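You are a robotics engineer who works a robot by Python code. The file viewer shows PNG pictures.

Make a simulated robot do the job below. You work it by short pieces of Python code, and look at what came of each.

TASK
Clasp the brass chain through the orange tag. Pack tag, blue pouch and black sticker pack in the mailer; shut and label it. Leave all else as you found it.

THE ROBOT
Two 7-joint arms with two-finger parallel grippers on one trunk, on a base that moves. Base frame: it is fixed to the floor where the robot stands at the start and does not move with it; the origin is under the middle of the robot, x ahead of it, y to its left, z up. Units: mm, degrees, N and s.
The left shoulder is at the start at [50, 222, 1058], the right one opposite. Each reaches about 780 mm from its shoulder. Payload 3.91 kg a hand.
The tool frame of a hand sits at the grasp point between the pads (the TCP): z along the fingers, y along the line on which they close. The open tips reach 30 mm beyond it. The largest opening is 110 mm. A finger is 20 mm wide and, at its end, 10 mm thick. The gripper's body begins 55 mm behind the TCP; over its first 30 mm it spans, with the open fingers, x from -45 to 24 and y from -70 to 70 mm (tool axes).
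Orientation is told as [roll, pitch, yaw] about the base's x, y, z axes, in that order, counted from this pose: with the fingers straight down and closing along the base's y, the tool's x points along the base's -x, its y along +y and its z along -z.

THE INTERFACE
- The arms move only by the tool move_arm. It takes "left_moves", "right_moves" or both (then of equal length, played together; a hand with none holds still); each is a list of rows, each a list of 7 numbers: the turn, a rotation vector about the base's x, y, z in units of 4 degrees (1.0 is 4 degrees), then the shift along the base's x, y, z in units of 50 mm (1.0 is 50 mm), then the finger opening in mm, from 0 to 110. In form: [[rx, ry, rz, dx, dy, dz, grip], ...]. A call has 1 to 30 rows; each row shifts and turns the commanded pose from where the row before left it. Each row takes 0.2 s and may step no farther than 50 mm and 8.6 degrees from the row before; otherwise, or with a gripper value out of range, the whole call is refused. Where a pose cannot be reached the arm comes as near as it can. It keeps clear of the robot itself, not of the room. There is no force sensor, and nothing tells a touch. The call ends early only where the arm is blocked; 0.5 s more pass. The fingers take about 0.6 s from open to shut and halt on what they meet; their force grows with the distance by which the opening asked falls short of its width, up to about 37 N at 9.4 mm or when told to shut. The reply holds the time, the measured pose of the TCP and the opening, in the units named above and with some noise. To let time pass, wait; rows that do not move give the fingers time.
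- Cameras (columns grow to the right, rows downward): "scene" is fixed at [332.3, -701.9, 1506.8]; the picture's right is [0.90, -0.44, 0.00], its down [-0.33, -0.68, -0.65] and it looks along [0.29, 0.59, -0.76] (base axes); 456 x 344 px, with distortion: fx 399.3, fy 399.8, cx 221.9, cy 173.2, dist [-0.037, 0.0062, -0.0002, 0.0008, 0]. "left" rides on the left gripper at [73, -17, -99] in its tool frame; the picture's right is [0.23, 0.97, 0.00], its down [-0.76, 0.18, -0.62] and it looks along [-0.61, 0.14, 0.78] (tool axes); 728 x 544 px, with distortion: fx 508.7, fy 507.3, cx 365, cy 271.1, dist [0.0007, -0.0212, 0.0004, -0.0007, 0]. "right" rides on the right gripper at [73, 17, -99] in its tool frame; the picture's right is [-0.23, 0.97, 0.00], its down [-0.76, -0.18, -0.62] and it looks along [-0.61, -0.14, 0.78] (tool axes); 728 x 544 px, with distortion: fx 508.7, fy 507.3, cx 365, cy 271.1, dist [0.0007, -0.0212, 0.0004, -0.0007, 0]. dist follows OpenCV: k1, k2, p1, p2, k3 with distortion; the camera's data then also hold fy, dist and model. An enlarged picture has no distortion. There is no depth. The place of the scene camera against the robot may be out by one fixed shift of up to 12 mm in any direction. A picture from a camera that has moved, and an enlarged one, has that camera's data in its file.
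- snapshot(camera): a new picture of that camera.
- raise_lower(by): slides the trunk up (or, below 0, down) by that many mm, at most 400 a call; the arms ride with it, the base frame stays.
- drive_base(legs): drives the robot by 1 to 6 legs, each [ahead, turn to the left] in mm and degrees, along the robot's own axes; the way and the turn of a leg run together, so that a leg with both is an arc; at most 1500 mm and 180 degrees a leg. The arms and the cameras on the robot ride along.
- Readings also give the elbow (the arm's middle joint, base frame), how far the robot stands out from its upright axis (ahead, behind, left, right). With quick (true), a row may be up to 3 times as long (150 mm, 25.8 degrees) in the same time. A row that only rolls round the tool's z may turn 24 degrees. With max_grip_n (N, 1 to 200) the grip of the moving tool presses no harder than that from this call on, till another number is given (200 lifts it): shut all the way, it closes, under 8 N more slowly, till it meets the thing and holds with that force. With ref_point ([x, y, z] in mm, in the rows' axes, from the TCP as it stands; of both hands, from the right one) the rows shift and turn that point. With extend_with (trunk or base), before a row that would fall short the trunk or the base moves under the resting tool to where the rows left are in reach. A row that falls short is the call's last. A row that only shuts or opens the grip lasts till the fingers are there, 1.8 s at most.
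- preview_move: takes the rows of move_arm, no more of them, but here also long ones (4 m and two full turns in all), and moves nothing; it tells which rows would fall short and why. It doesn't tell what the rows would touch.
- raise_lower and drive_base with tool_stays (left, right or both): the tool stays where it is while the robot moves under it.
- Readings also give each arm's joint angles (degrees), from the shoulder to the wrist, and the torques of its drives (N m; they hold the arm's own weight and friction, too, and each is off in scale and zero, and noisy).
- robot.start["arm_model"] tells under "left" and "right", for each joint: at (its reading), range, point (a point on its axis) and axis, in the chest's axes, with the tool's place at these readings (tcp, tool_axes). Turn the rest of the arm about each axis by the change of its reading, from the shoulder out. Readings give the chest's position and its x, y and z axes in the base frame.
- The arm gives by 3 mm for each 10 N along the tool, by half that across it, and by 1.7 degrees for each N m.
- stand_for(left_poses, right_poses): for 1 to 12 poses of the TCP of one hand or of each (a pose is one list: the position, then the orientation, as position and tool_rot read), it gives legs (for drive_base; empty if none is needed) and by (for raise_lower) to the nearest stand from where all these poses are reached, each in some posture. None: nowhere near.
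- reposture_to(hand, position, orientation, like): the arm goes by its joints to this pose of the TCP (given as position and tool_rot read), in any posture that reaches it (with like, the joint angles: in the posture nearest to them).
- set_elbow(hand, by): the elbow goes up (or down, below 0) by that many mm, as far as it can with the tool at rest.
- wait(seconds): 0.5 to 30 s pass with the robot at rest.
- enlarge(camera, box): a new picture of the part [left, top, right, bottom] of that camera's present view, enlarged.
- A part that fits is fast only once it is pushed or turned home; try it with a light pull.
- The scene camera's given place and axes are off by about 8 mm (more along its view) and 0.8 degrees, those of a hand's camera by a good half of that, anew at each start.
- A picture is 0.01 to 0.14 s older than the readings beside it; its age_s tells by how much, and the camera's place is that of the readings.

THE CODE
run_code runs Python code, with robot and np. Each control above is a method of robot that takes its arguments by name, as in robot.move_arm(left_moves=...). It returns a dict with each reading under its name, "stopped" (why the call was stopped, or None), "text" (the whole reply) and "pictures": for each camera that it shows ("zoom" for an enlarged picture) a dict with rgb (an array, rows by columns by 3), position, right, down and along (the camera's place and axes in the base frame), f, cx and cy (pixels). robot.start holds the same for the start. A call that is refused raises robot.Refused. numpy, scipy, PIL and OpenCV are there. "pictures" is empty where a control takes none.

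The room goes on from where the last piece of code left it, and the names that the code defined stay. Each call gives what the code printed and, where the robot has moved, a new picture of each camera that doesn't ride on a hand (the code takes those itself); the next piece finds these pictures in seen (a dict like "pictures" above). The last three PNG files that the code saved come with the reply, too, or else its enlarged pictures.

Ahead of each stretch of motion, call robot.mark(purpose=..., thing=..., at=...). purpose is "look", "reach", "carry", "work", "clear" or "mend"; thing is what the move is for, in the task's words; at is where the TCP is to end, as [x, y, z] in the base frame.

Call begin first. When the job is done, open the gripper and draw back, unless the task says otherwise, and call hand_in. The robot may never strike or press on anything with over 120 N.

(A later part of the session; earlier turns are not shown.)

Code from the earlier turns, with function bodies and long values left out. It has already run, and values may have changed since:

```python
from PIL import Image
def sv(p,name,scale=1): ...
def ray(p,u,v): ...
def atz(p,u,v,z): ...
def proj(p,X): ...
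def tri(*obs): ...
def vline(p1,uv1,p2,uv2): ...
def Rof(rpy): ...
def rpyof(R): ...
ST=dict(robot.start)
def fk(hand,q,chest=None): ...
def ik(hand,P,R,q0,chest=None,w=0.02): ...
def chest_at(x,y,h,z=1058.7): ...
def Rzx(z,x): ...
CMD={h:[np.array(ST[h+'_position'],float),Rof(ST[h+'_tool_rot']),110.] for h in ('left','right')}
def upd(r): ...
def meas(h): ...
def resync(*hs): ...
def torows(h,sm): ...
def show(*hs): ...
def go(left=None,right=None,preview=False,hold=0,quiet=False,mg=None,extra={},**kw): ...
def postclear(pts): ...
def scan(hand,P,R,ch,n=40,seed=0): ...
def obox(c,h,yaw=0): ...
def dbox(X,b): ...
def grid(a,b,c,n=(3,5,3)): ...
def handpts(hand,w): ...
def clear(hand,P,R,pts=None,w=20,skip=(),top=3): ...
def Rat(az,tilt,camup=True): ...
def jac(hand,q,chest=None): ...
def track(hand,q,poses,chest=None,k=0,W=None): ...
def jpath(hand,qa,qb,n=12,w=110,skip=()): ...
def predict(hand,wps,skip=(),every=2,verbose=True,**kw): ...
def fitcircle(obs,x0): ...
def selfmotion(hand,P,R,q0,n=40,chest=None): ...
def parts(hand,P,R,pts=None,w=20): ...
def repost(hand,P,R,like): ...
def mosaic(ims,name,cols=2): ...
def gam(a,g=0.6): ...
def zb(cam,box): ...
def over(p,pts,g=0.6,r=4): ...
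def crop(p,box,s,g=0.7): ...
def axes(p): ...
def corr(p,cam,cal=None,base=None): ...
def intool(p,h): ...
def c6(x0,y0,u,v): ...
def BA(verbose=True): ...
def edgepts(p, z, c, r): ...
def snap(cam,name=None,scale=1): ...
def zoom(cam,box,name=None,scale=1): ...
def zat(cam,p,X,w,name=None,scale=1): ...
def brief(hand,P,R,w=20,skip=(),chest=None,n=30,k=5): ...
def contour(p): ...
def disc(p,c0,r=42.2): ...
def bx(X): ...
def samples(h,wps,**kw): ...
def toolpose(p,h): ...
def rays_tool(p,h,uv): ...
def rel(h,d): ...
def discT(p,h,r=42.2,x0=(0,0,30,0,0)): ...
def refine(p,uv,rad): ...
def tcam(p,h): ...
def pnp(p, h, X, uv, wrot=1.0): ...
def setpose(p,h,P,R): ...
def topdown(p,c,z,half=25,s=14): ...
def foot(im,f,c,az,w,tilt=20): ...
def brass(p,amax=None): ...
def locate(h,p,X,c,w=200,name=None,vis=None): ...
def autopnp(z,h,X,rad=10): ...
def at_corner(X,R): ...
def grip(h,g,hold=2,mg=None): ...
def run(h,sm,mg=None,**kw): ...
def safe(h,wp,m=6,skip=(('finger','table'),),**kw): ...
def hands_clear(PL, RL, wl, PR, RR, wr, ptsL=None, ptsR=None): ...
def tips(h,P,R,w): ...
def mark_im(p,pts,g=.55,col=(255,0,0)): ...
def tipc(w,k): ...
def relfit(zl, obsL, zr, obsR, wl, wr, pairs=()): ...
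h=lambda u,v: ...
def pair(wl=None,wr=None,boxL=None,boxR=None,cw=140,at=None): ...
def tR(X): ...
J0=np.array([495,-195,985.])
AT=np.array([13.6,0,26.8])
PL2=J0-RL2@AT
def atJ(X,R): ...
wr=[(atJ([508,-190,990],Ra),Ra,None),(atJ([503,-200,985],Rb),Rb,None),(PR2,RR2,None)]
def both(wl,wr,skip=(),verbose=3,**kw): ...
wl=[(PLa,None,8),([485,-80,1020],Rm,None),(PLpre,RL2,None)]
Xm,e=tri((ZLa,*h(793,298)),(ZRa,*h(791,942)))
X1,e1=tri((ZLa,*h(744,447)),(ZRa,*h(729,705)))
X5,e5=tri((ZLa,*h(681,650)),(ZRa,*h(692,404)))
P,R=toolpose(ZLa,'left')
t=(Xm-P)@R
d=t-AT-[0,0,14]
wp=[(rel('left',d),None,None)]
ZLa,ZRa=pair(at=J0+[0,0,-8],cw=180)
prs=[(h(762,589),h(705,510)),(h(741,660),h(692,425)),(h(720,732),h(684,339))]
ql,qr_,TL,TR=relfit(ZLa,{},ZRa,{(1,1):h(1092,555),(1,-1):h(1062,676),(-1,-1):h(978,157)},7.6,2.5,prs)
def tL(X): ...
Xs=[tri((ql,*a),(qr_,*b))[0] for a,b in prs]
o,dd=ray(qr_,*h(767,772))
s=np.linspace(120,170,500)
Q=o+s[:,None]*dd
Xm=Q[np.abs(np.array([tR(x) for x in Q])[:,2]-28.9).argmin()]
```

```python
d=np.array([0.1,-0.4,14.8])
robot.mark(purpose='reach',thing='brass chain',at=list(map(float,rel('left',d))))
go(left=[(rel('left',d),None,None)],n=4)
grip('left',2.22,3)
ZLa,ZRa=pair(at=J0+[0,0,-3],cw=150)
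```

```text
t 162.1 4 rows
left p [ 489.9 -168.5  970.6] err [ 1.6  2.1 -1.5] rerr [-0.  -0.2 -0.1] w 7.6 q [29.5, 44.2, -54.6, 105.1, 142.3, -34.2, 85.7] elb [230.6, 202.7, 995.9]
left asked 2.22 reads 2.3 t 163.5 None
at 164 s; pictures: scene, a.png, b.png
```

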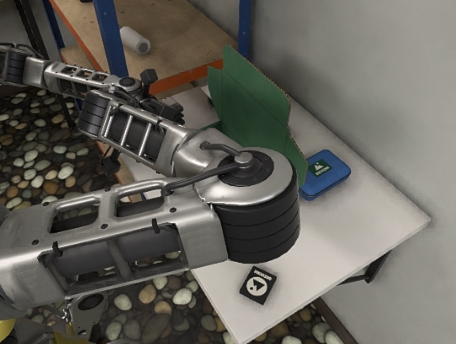

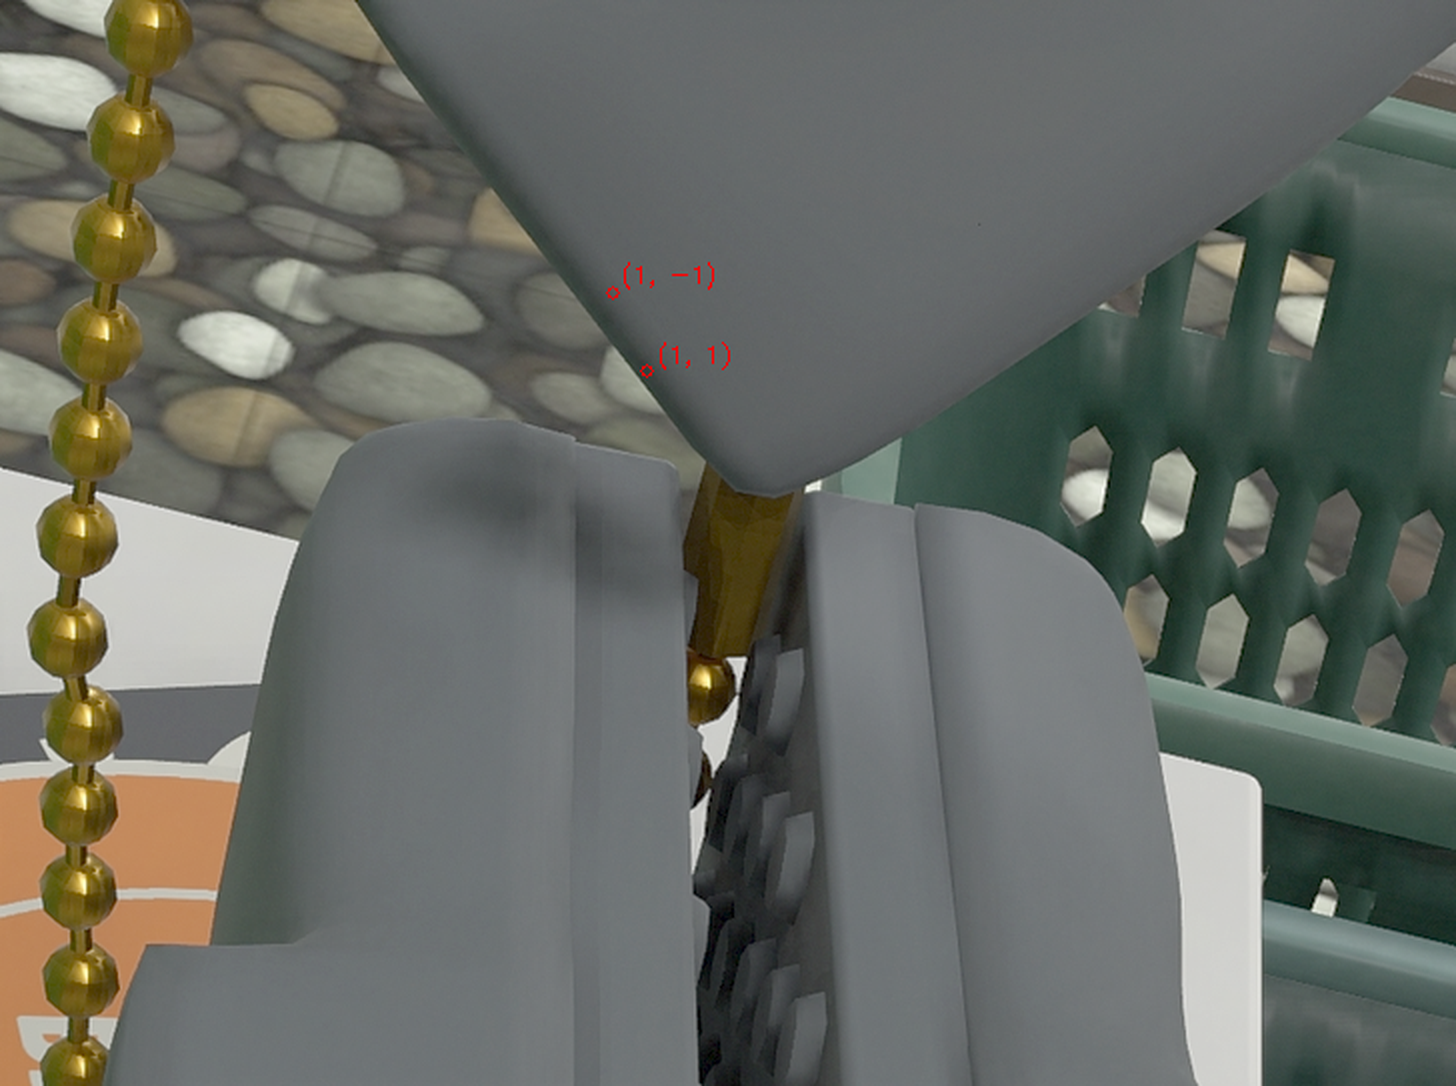

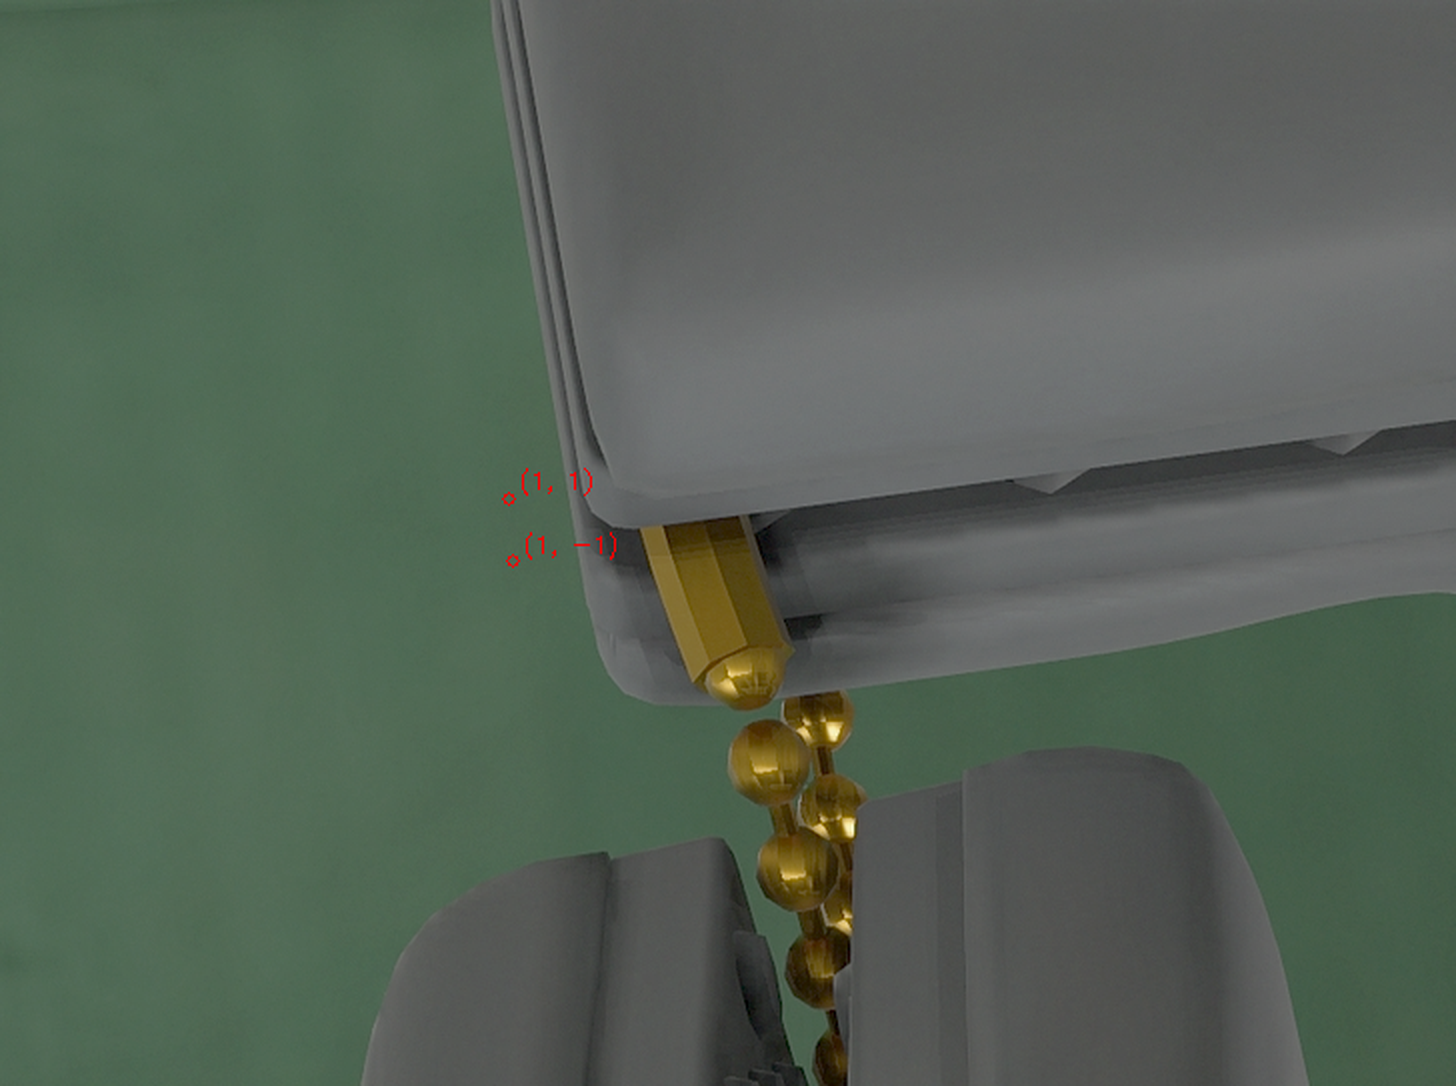

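```python
ql,qr_,TL,TR=relfit(ZLa,{},ZRa,{(1,1):h(597,528),(1,-1):h(590,602)},2.3,2.5)
REL0=(TR[1].T@(TL[0]-TR[0]),TR[1].T@TL[1]);Z0L,Z0R=ZLa,ZRa;C0=(CMD['left'][0].copy(),CMD['right'][0].copy())
pd=np.array([0.45,0.21,0.87])
robot.mark(purpose='work',thing='brass chain',at=list(map(float,CMD['right'][0]+4*pd)))
print(ST['left_joint torques'],ST['right_joint torques'])
go(right=[(CMD['right'][0]+4*pd,None,None)],n=3)
print(ST['left_joint torques'],ST['right_joint torques'],ST['left_width'])
ZLa,ZRa=pair(at=J0+[0,0,0],cw=150)
```

```text
rel [-0.66  1.96  1.43 -0.01 -0.05 -0.05] rms 0.74
[9.01, 2.69, 5.65, 3.63, 0.39, -0.2, -0.12] [10.65, 0.42, 5.35, -0.28, -0.61, -0.04, 0.06]
t 164.3 3 rows
right p [ 486.5 -199.2 1019.2] err [-1.3 -0.8 -0.2] rerr [-0.3  0.2 -0. ] w 2.5 q [99.5, 23.5, -105.5, 130.9, 42.7, -77.0, 97.3] elb [444.1, -523.6, 1225.0]
[8.68, 2.48, 5.81, 3.95, 0.18, -0.31, -0.2] [11.27, 1.12, 5.94, -1.14, -0.89, -0.02, 0.0] 2.2
at 164 s; pictures: scene, a.png, b.png
```

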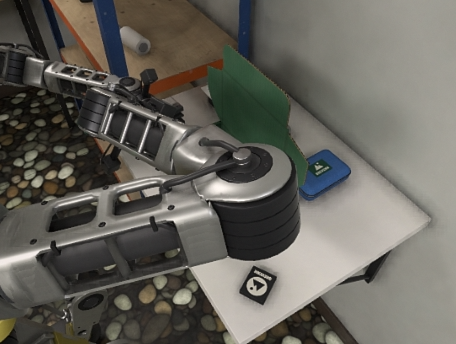

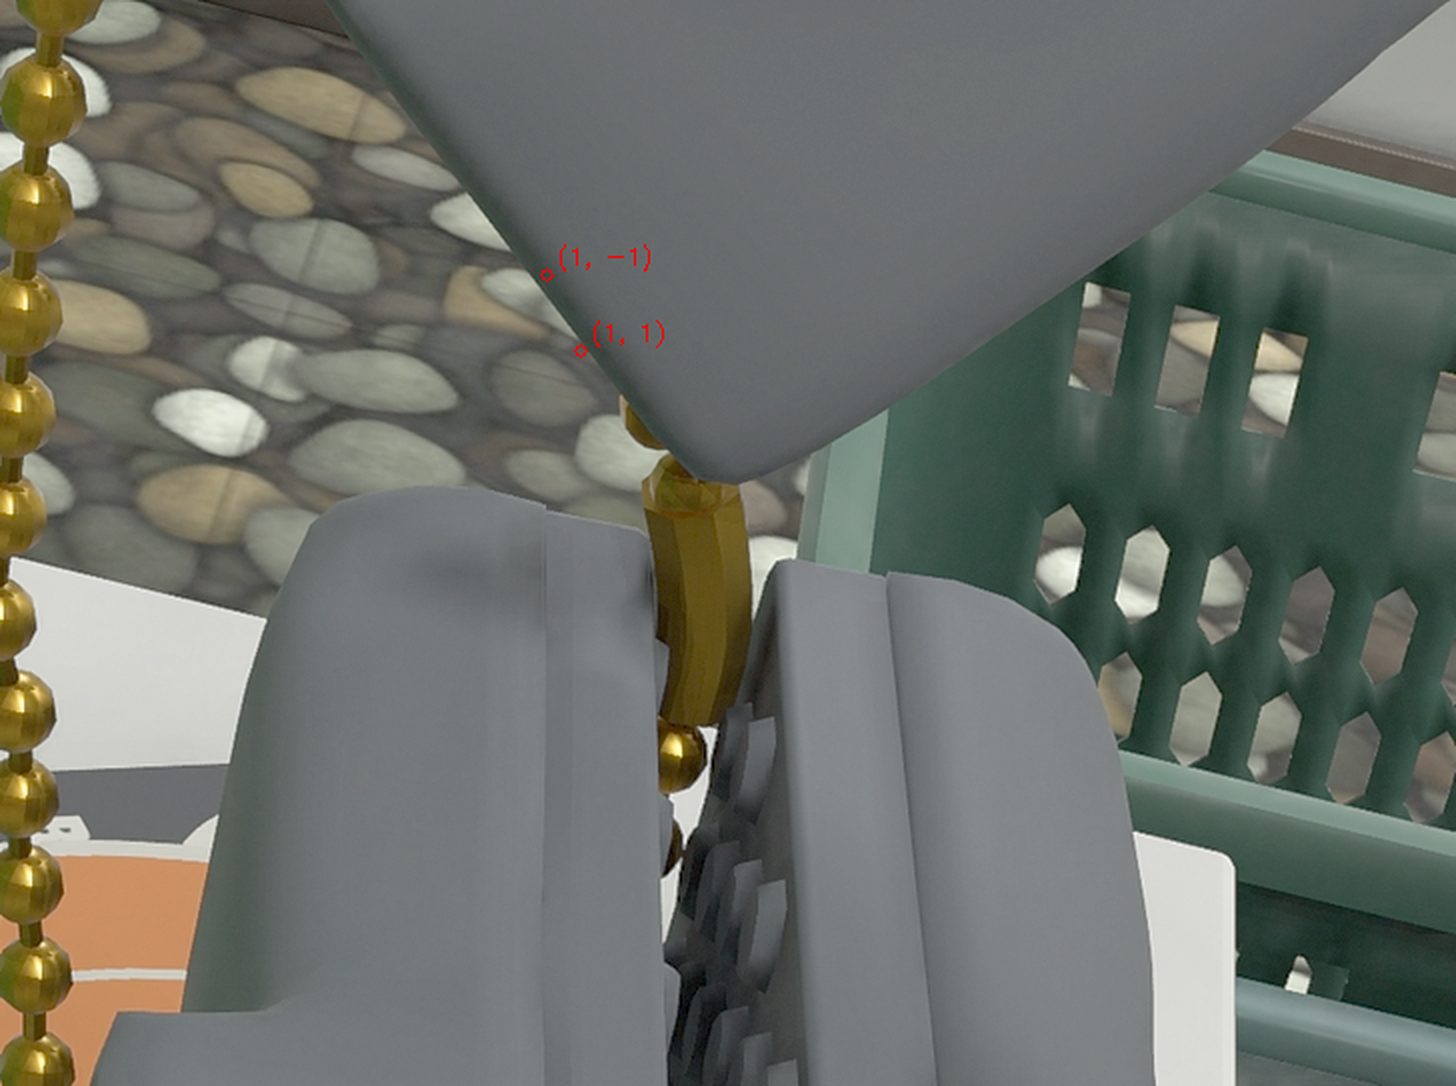

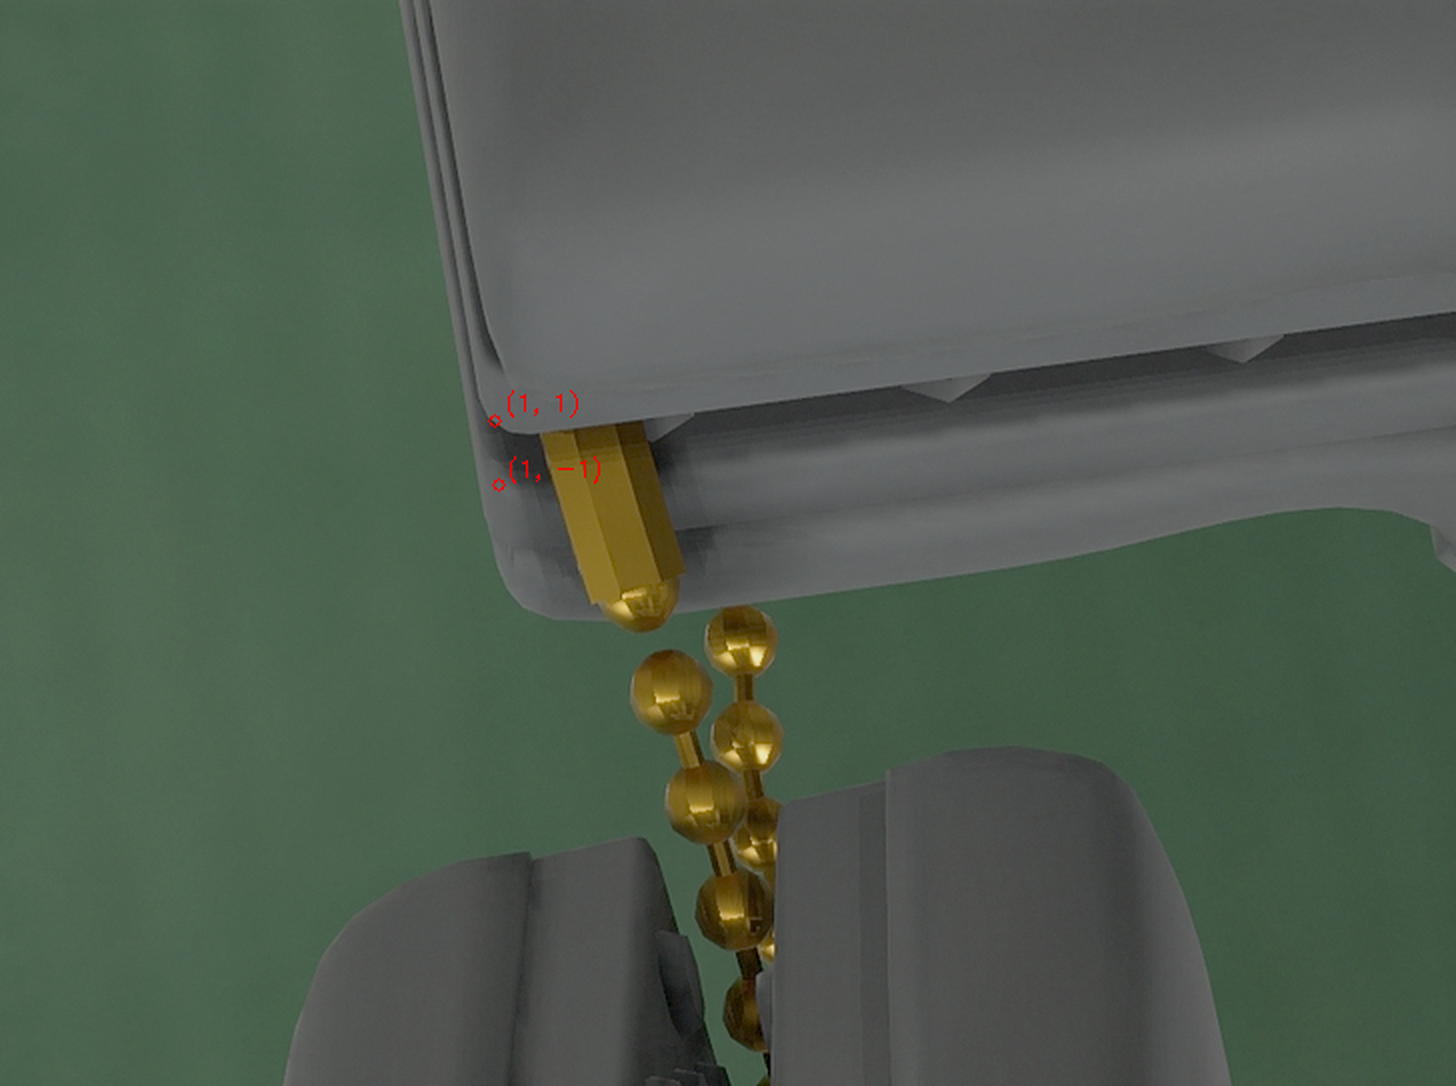

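```python
grip('left',0,0,mg=200)
r=upd(robot.wait(seconds=0.5));print(ST['left_width'])
ZLa,ZRa=pair(at=J0+[0,0,-5],cw=220)
```

```text
left asked 0 reads 0.2 t 165.0 None
0.2
at 166 s; pictures: scene, a.png, b.png
```

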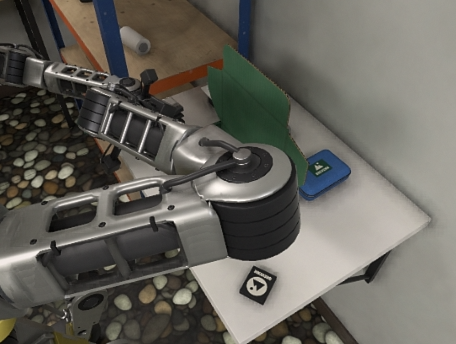

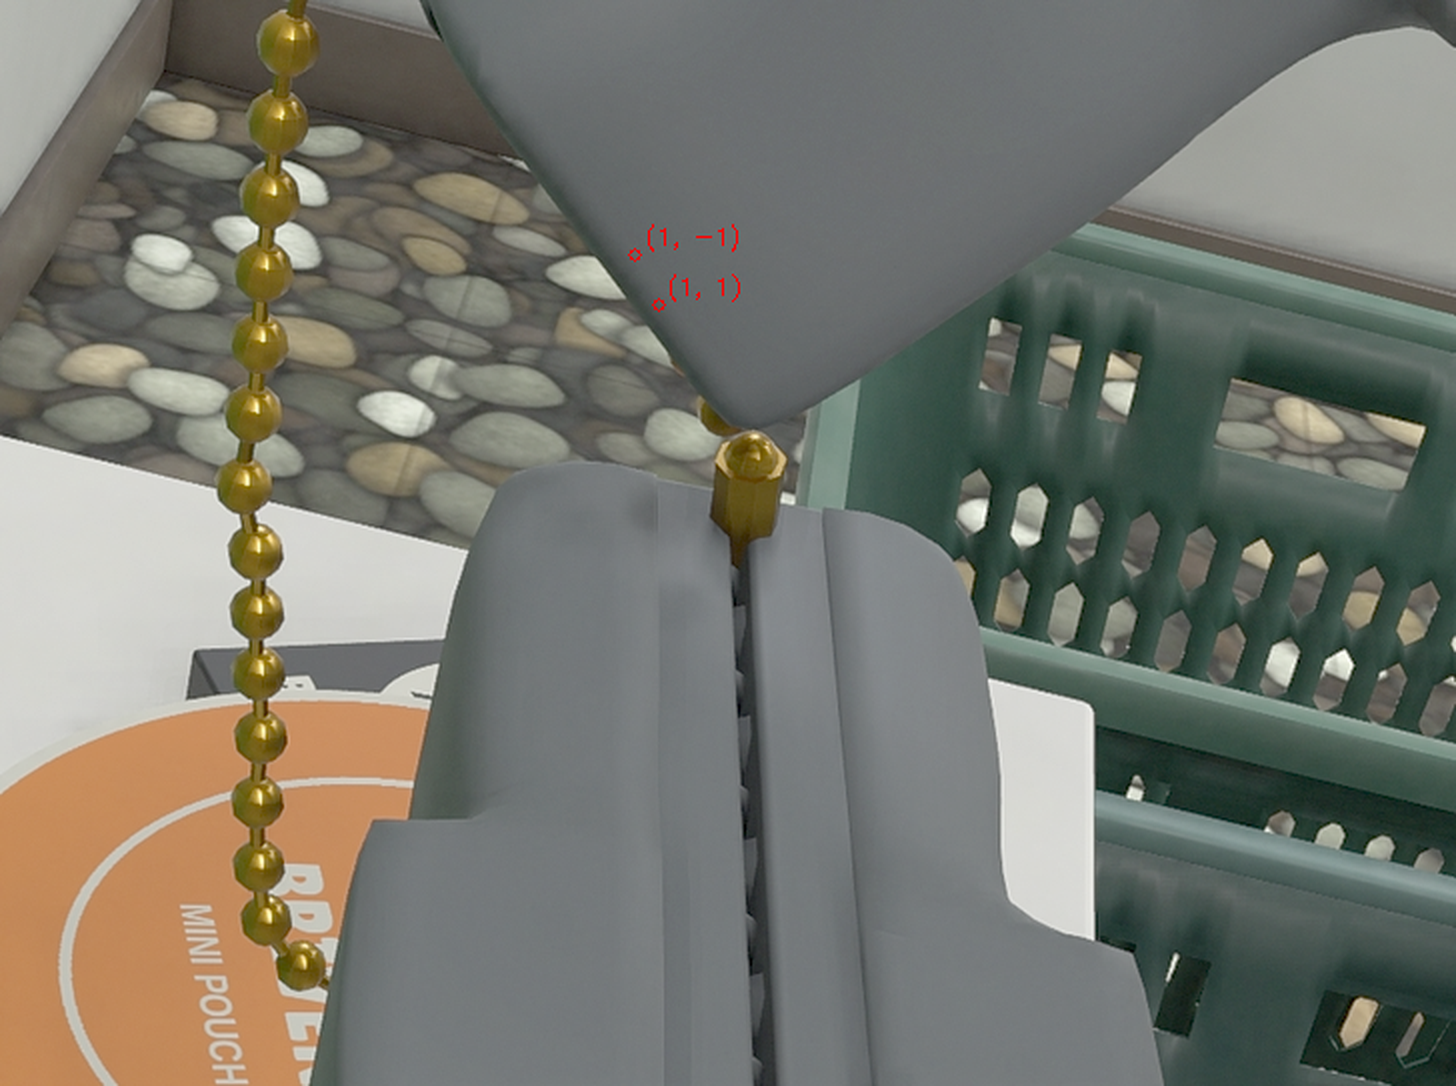

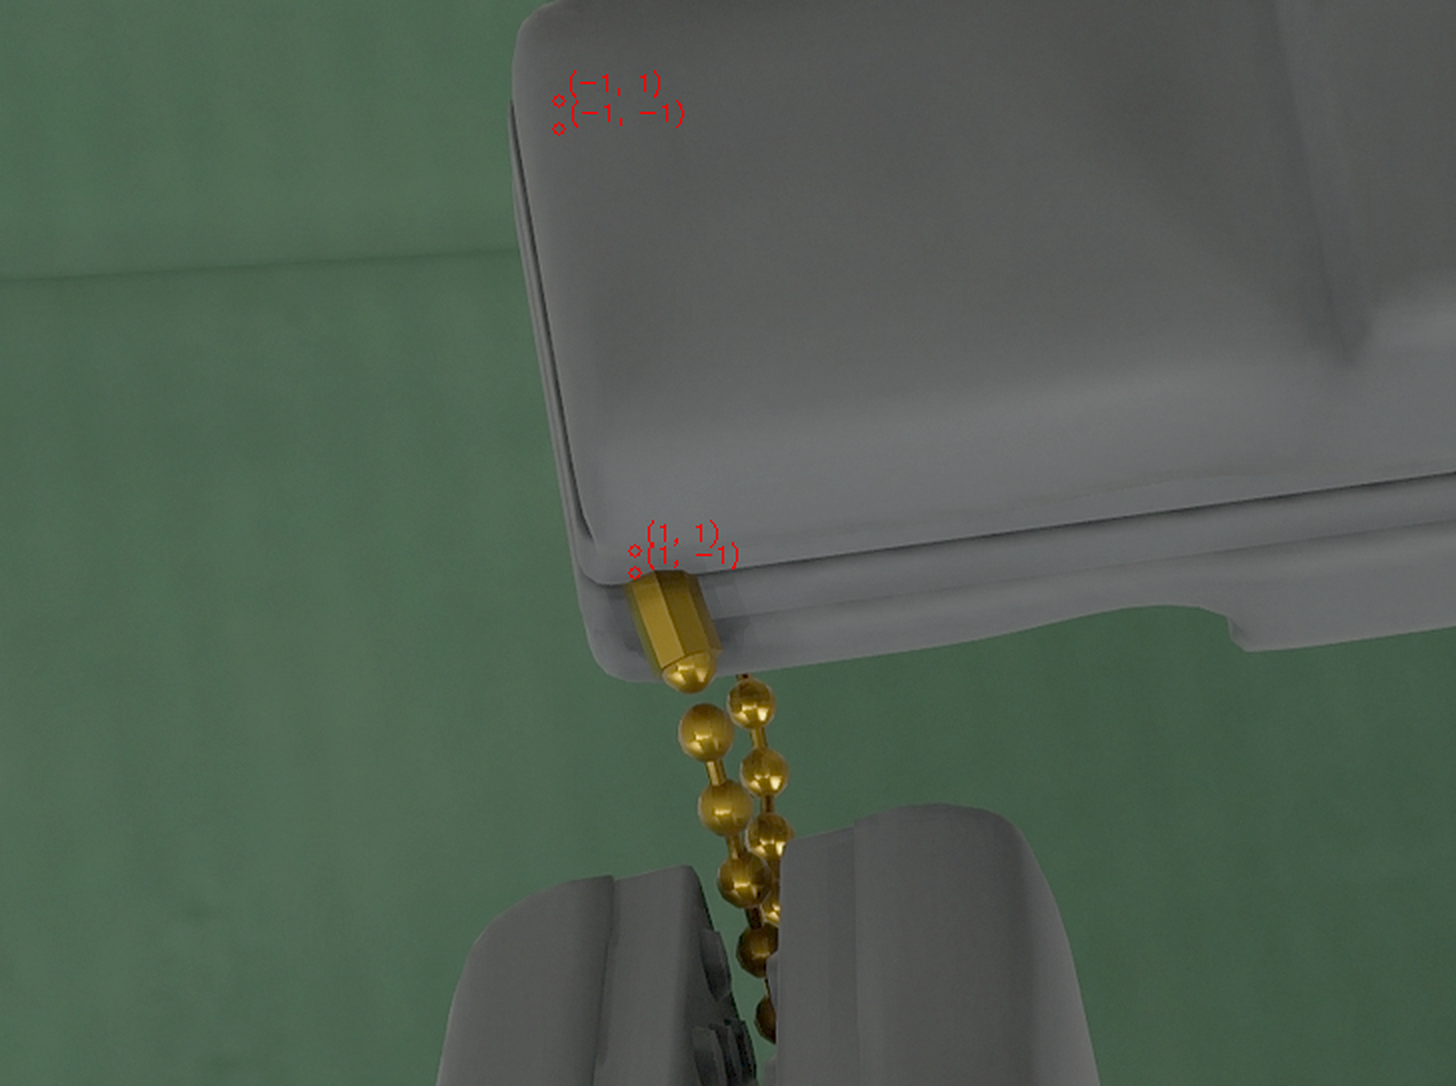

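```python
grip('right',0,0,mg=200)
za=zat('right',snap('right'),J0,220)
print(ST['left_joint torques'],ST['right_joint torques'])
pd=np.array([0.55,0.26,0.8])
robot.mark(purpose='work',thing='brass chain',at=list(map(float,CMD['right'][0]+5*pd)))
go(right=[(CMD['right'][0]+5*pd,None,None)],n=4)
print(ST['left_joint torques'],ST['right_joint torques'],ST['left_width']);show('left')
ZLa,ZRa=pair(at=J0+[0,0,0],cw=220);Image.fromarray(gam(za['rgb'])).save('c.png')
```

```text
right asked 0 reads 0.0 t 168.9 None
[8.21, 2.46, 5.43, 3.81, 0.26, -0.31, -0.23] [11.31, 0.63, 5.76, -0.81, -0.85, -0.05, 0.02]
t 170.0 4 rows
right p [ 489.5 -197.5 1022.6] err [-1.  -0.4 -0.8] rerr [-0.3  0.4 -0. ] w 0.0 q [99.8, 23.6, -104.9, 130.2, 44.0, -76.6, 96.4] elb [445.2, -522.3, 1227.9]
[6.38, 2.42, 3.38, 3.73, -0.19, -0.64, -0.27] [13.61, 0.62, 7.25, -2.08, -1.67, -0.19, 0.02] 0.2
left p [ 491.2 -170.5  973.6] err [2.9 0.1 1.5] rerr [-0.4 -0.3  0.4] w 0.2 q [29.4, 44.1, -54.2, 105.1, 142.6, -34.1, 85.5] elb [231.9, 202.5, 995.7]
at 171 s; pictures: scene, a.png, b.png, c.png
```

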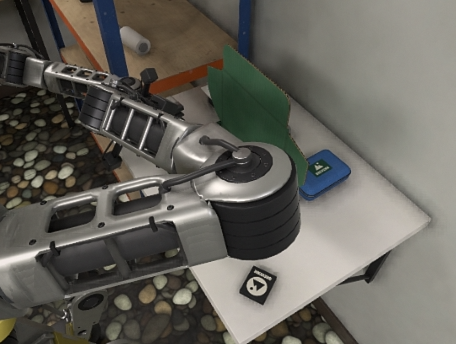

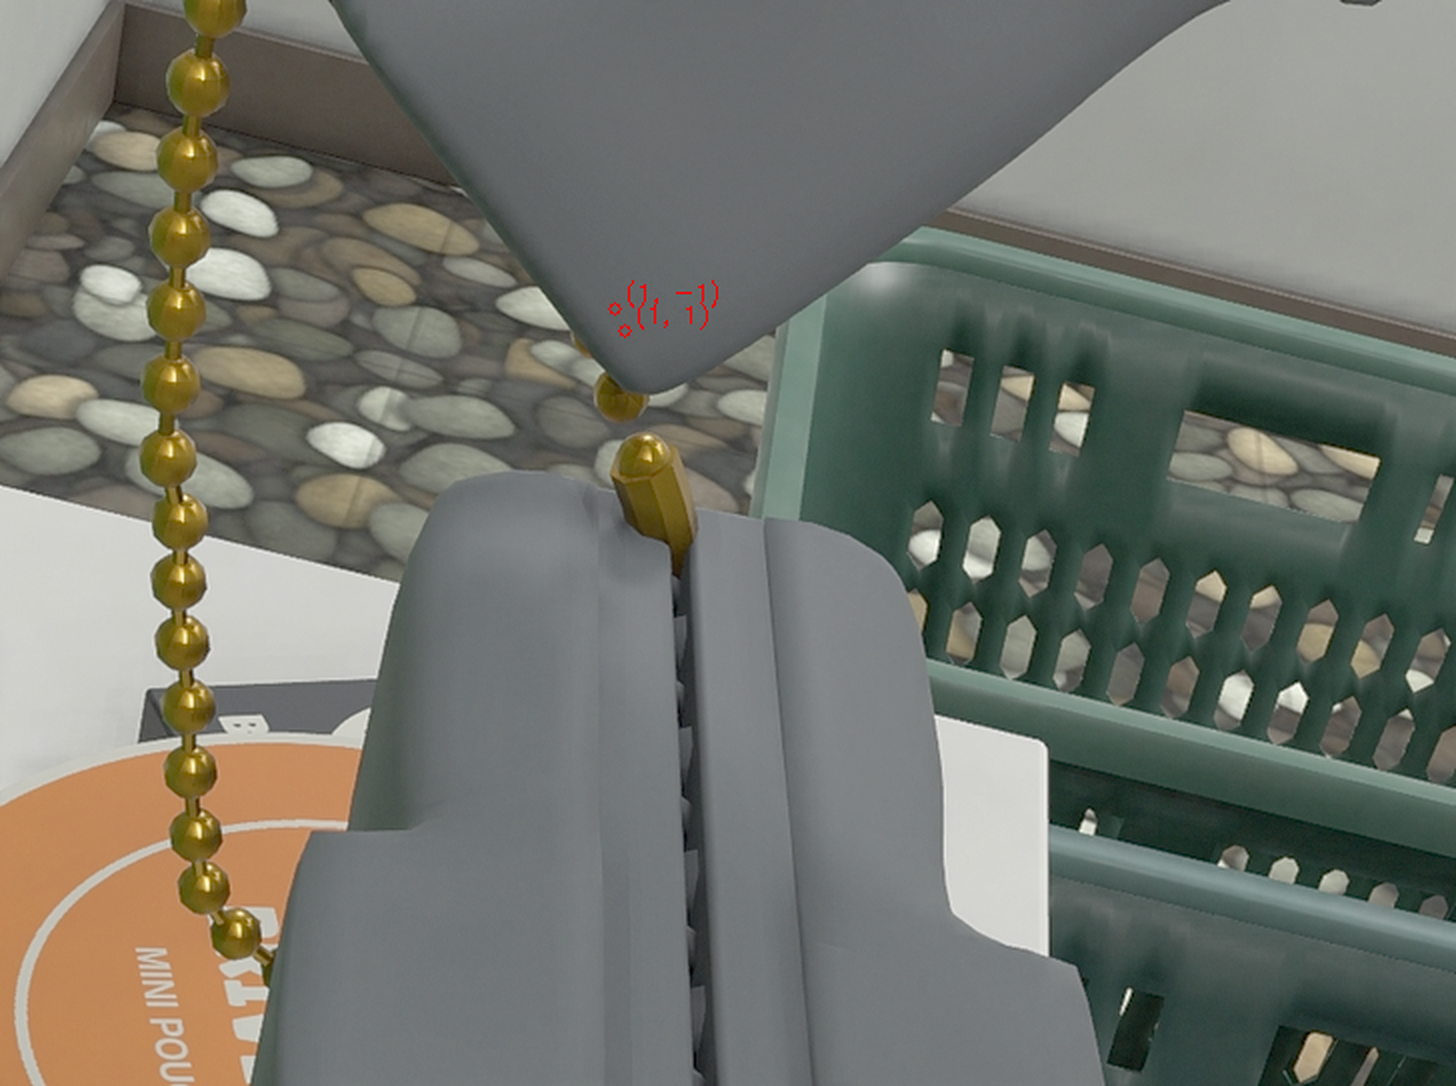

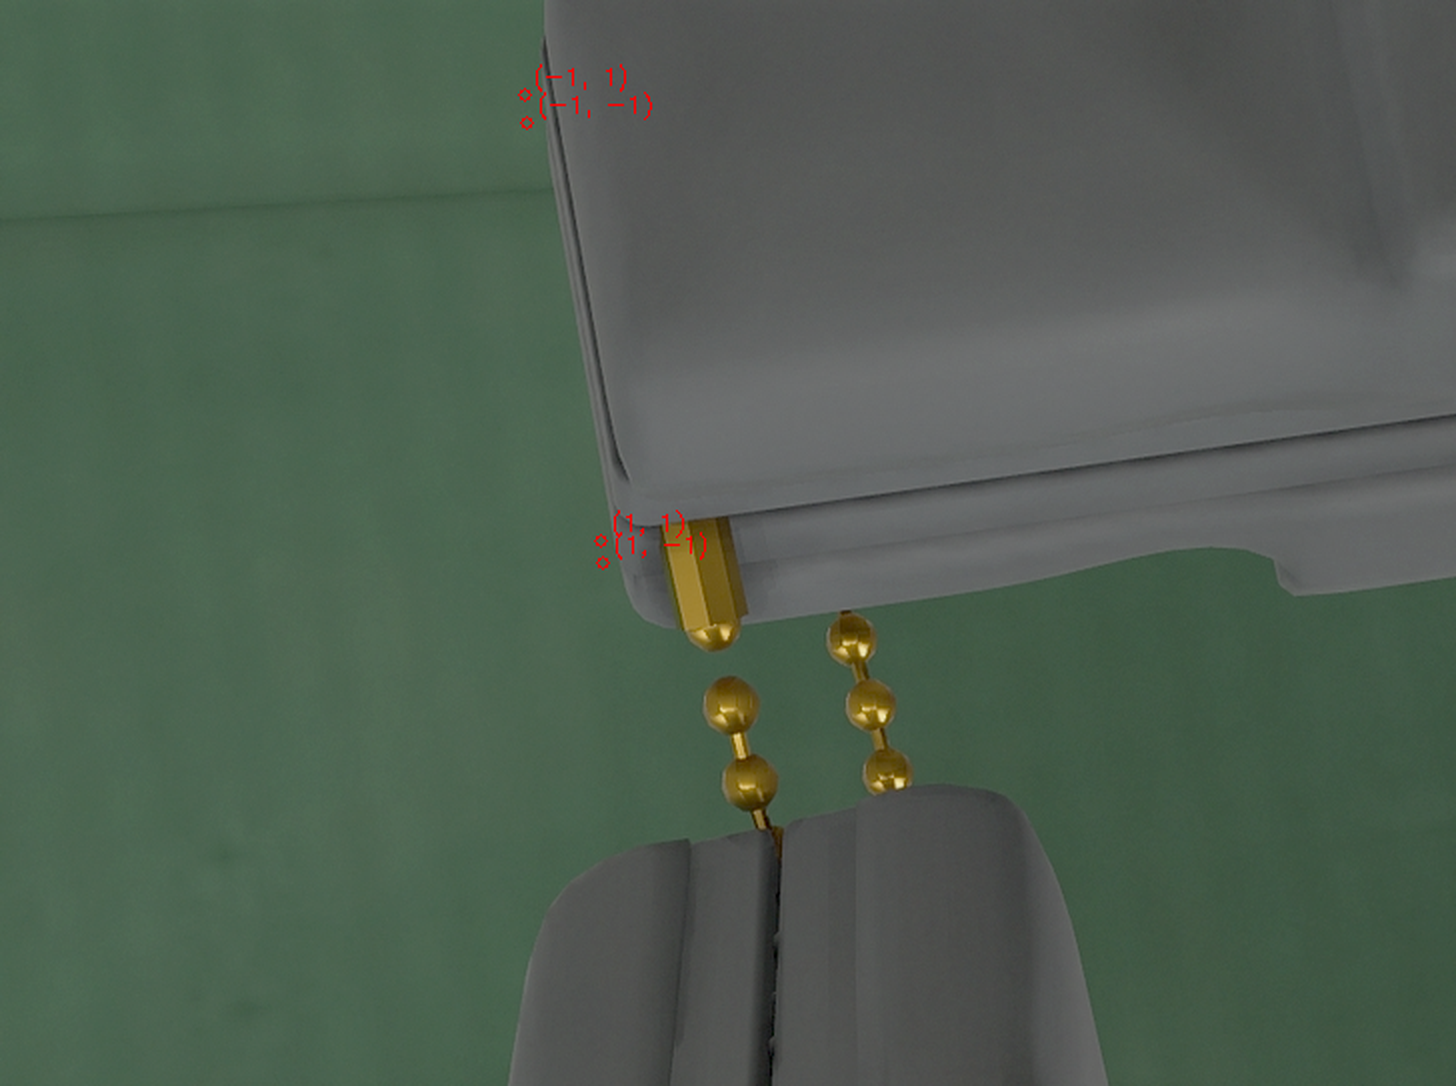

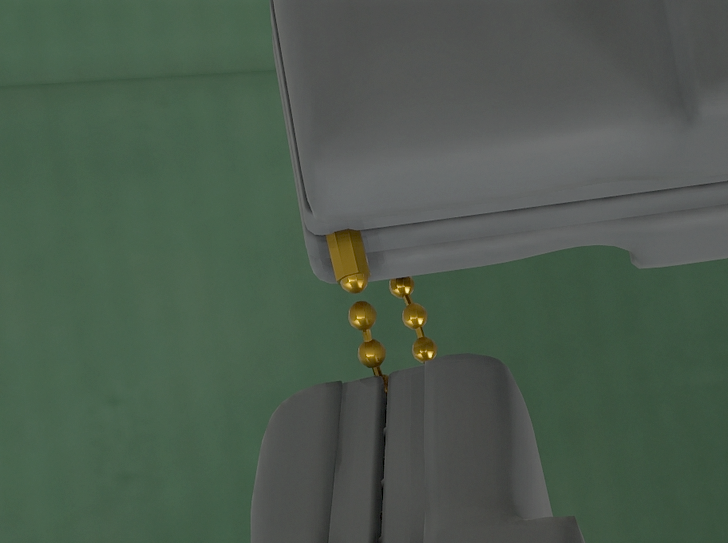

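```python
import inspect
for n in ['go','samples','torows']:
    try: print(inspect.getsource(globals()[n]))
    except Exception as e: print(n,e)
J=np.array([496,-195,988.])
zl,zr=pair(at=J,cw=140)
ps=snap('scene','c.png',2)
print(ST['left_joint torques'],ST['right_joint torques'])
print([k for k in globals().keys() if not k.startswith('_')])
```

```text
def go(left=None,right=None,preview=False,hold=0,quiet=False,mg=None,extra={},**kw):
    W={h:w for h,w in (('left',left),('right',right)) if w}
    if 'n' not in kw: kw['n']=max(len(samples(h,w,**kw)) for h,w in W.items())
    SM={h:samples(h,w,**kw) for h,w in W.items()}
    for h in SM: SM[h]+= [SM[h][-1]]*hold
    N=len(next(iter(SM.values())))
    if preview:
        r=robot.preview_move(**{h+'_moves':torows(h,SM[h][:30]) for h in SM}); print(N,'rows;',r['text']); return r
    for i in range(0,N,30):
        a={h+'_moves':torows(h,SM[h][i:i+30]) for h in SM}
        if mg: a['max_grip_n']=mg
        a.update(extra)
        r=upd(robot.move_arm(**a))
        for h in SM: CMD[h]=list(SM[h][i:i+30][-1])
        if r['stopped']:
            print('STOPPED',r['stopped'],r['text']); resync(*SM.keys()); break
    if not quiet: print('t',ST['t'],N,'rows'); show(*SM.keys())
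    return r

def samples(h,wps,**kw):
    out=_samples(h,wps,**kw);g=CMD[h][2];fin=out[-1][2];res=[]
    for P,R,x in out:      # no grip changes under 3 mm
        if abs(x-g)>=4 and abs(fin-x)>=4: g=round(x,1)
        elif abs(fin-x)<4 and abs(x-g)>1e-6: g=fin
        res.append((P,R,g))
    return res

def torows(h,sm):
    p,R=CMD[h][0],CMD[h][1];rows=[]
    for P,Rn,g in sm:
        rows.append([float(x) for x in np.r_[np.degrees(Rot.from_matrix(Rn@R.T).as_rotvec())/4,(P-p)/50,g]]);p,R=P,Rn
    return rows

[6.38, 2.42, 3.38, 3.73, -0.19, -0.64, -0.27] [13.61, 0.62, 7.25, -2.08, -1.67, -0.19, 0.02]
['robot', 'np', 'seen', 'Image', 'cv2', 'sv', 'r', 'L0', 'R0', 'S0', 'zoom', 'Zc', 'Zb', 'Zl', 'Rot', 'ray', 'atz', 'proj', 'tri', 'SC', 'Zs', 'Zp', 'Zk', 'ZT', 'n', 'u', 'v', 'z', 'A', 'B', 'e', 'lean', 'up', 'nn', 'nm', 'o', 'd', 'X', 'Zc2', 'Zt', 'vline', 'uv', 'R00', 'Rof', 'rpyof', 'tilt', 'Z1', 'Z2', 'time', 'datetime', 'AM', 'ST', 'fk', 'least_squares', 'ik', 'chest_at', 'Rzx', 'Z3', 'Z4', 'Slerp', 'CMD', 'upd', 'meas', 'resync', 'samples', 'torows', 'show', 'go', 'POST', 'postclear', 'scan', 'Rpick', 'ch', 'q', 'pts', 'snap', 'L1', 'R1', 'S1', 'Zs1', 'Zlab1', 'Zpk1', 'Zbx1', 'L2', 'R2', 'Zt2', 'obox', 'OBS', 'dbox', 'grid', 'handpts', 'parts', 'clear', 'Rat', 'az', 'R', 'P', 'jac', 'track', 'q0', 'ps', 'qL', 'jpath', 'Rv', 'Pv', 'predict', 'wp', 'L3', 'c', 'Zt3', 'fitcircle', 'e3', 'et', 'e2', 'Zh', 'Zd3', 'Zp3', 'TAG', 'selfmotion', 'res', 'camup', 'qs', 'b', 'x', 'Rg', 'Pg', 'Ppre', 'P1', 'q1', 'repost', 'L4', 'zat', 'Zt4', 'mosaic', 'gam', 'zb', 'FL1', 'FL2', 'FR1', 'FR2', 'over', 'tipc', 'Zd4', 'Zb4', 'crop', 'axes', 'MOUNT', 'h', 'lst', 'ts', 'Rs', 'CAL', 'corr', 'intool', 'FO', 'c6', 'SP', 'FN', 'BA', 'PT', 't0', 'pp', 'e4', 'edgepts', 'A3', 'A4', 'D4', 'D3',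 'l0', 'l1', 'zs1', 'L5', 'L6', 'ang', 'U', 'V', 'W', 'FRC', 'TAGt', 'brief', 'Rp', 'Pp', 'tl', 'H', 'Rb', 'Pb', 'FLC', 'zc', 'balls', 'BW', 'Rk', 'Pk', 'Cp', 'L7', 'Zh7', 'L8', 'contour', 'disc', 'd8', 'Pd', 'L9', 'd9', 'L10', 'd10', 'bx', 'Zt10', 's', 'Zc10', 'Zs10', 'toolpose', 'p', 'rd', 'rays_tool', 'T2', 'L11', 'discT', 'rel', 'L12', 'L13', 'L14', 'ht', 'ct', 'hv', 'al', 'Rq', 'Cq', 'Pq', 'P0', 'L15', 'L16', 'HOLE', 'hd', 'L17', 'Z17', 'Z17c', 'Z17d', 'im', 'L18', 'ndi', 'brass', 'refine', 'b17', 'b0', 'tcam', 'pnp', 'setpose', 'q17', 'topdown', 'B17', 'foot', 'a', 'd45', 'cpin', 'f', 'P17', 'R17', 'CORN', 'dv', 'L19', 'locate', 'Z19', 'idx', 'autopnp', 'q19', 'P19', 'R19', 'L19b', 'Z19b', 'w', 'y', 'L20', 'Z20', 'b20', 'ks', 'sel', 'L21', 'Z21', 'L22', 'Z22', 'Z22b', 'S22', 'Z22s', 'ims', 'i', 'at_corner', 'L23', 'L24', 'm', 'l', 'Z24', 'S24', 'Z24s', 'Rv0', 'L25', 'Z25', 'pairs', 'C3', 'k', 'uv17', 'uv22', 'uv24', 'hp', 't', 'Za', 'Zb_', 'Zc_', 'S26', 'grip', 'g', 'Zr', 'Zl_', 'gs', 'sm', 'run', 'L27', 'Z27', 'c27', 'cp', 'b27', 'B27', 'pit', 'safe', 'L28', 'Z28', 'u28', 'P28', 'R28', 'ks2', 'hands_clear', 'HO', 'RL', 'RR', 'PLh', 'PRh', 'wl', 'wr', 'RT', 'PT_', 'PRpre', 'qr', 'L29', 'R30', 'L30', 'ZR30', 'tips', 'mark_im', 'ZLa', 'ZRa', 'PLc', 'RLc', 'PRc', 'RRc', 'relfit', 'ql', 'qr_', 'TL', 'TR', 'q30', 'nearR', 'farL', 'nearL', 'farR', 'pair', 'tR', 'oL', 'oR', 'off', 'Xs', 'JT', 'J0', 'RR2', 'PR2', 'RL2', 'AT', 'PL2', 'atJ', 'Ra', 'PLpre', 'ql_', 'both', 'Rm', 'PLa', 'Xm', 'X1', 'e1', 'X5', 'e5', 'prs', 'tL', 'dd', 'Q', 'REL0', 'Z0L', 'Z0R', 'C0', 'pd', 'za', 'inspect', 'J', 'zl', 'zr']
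at 176 s; pictures: a.png, b.png, c.png
```

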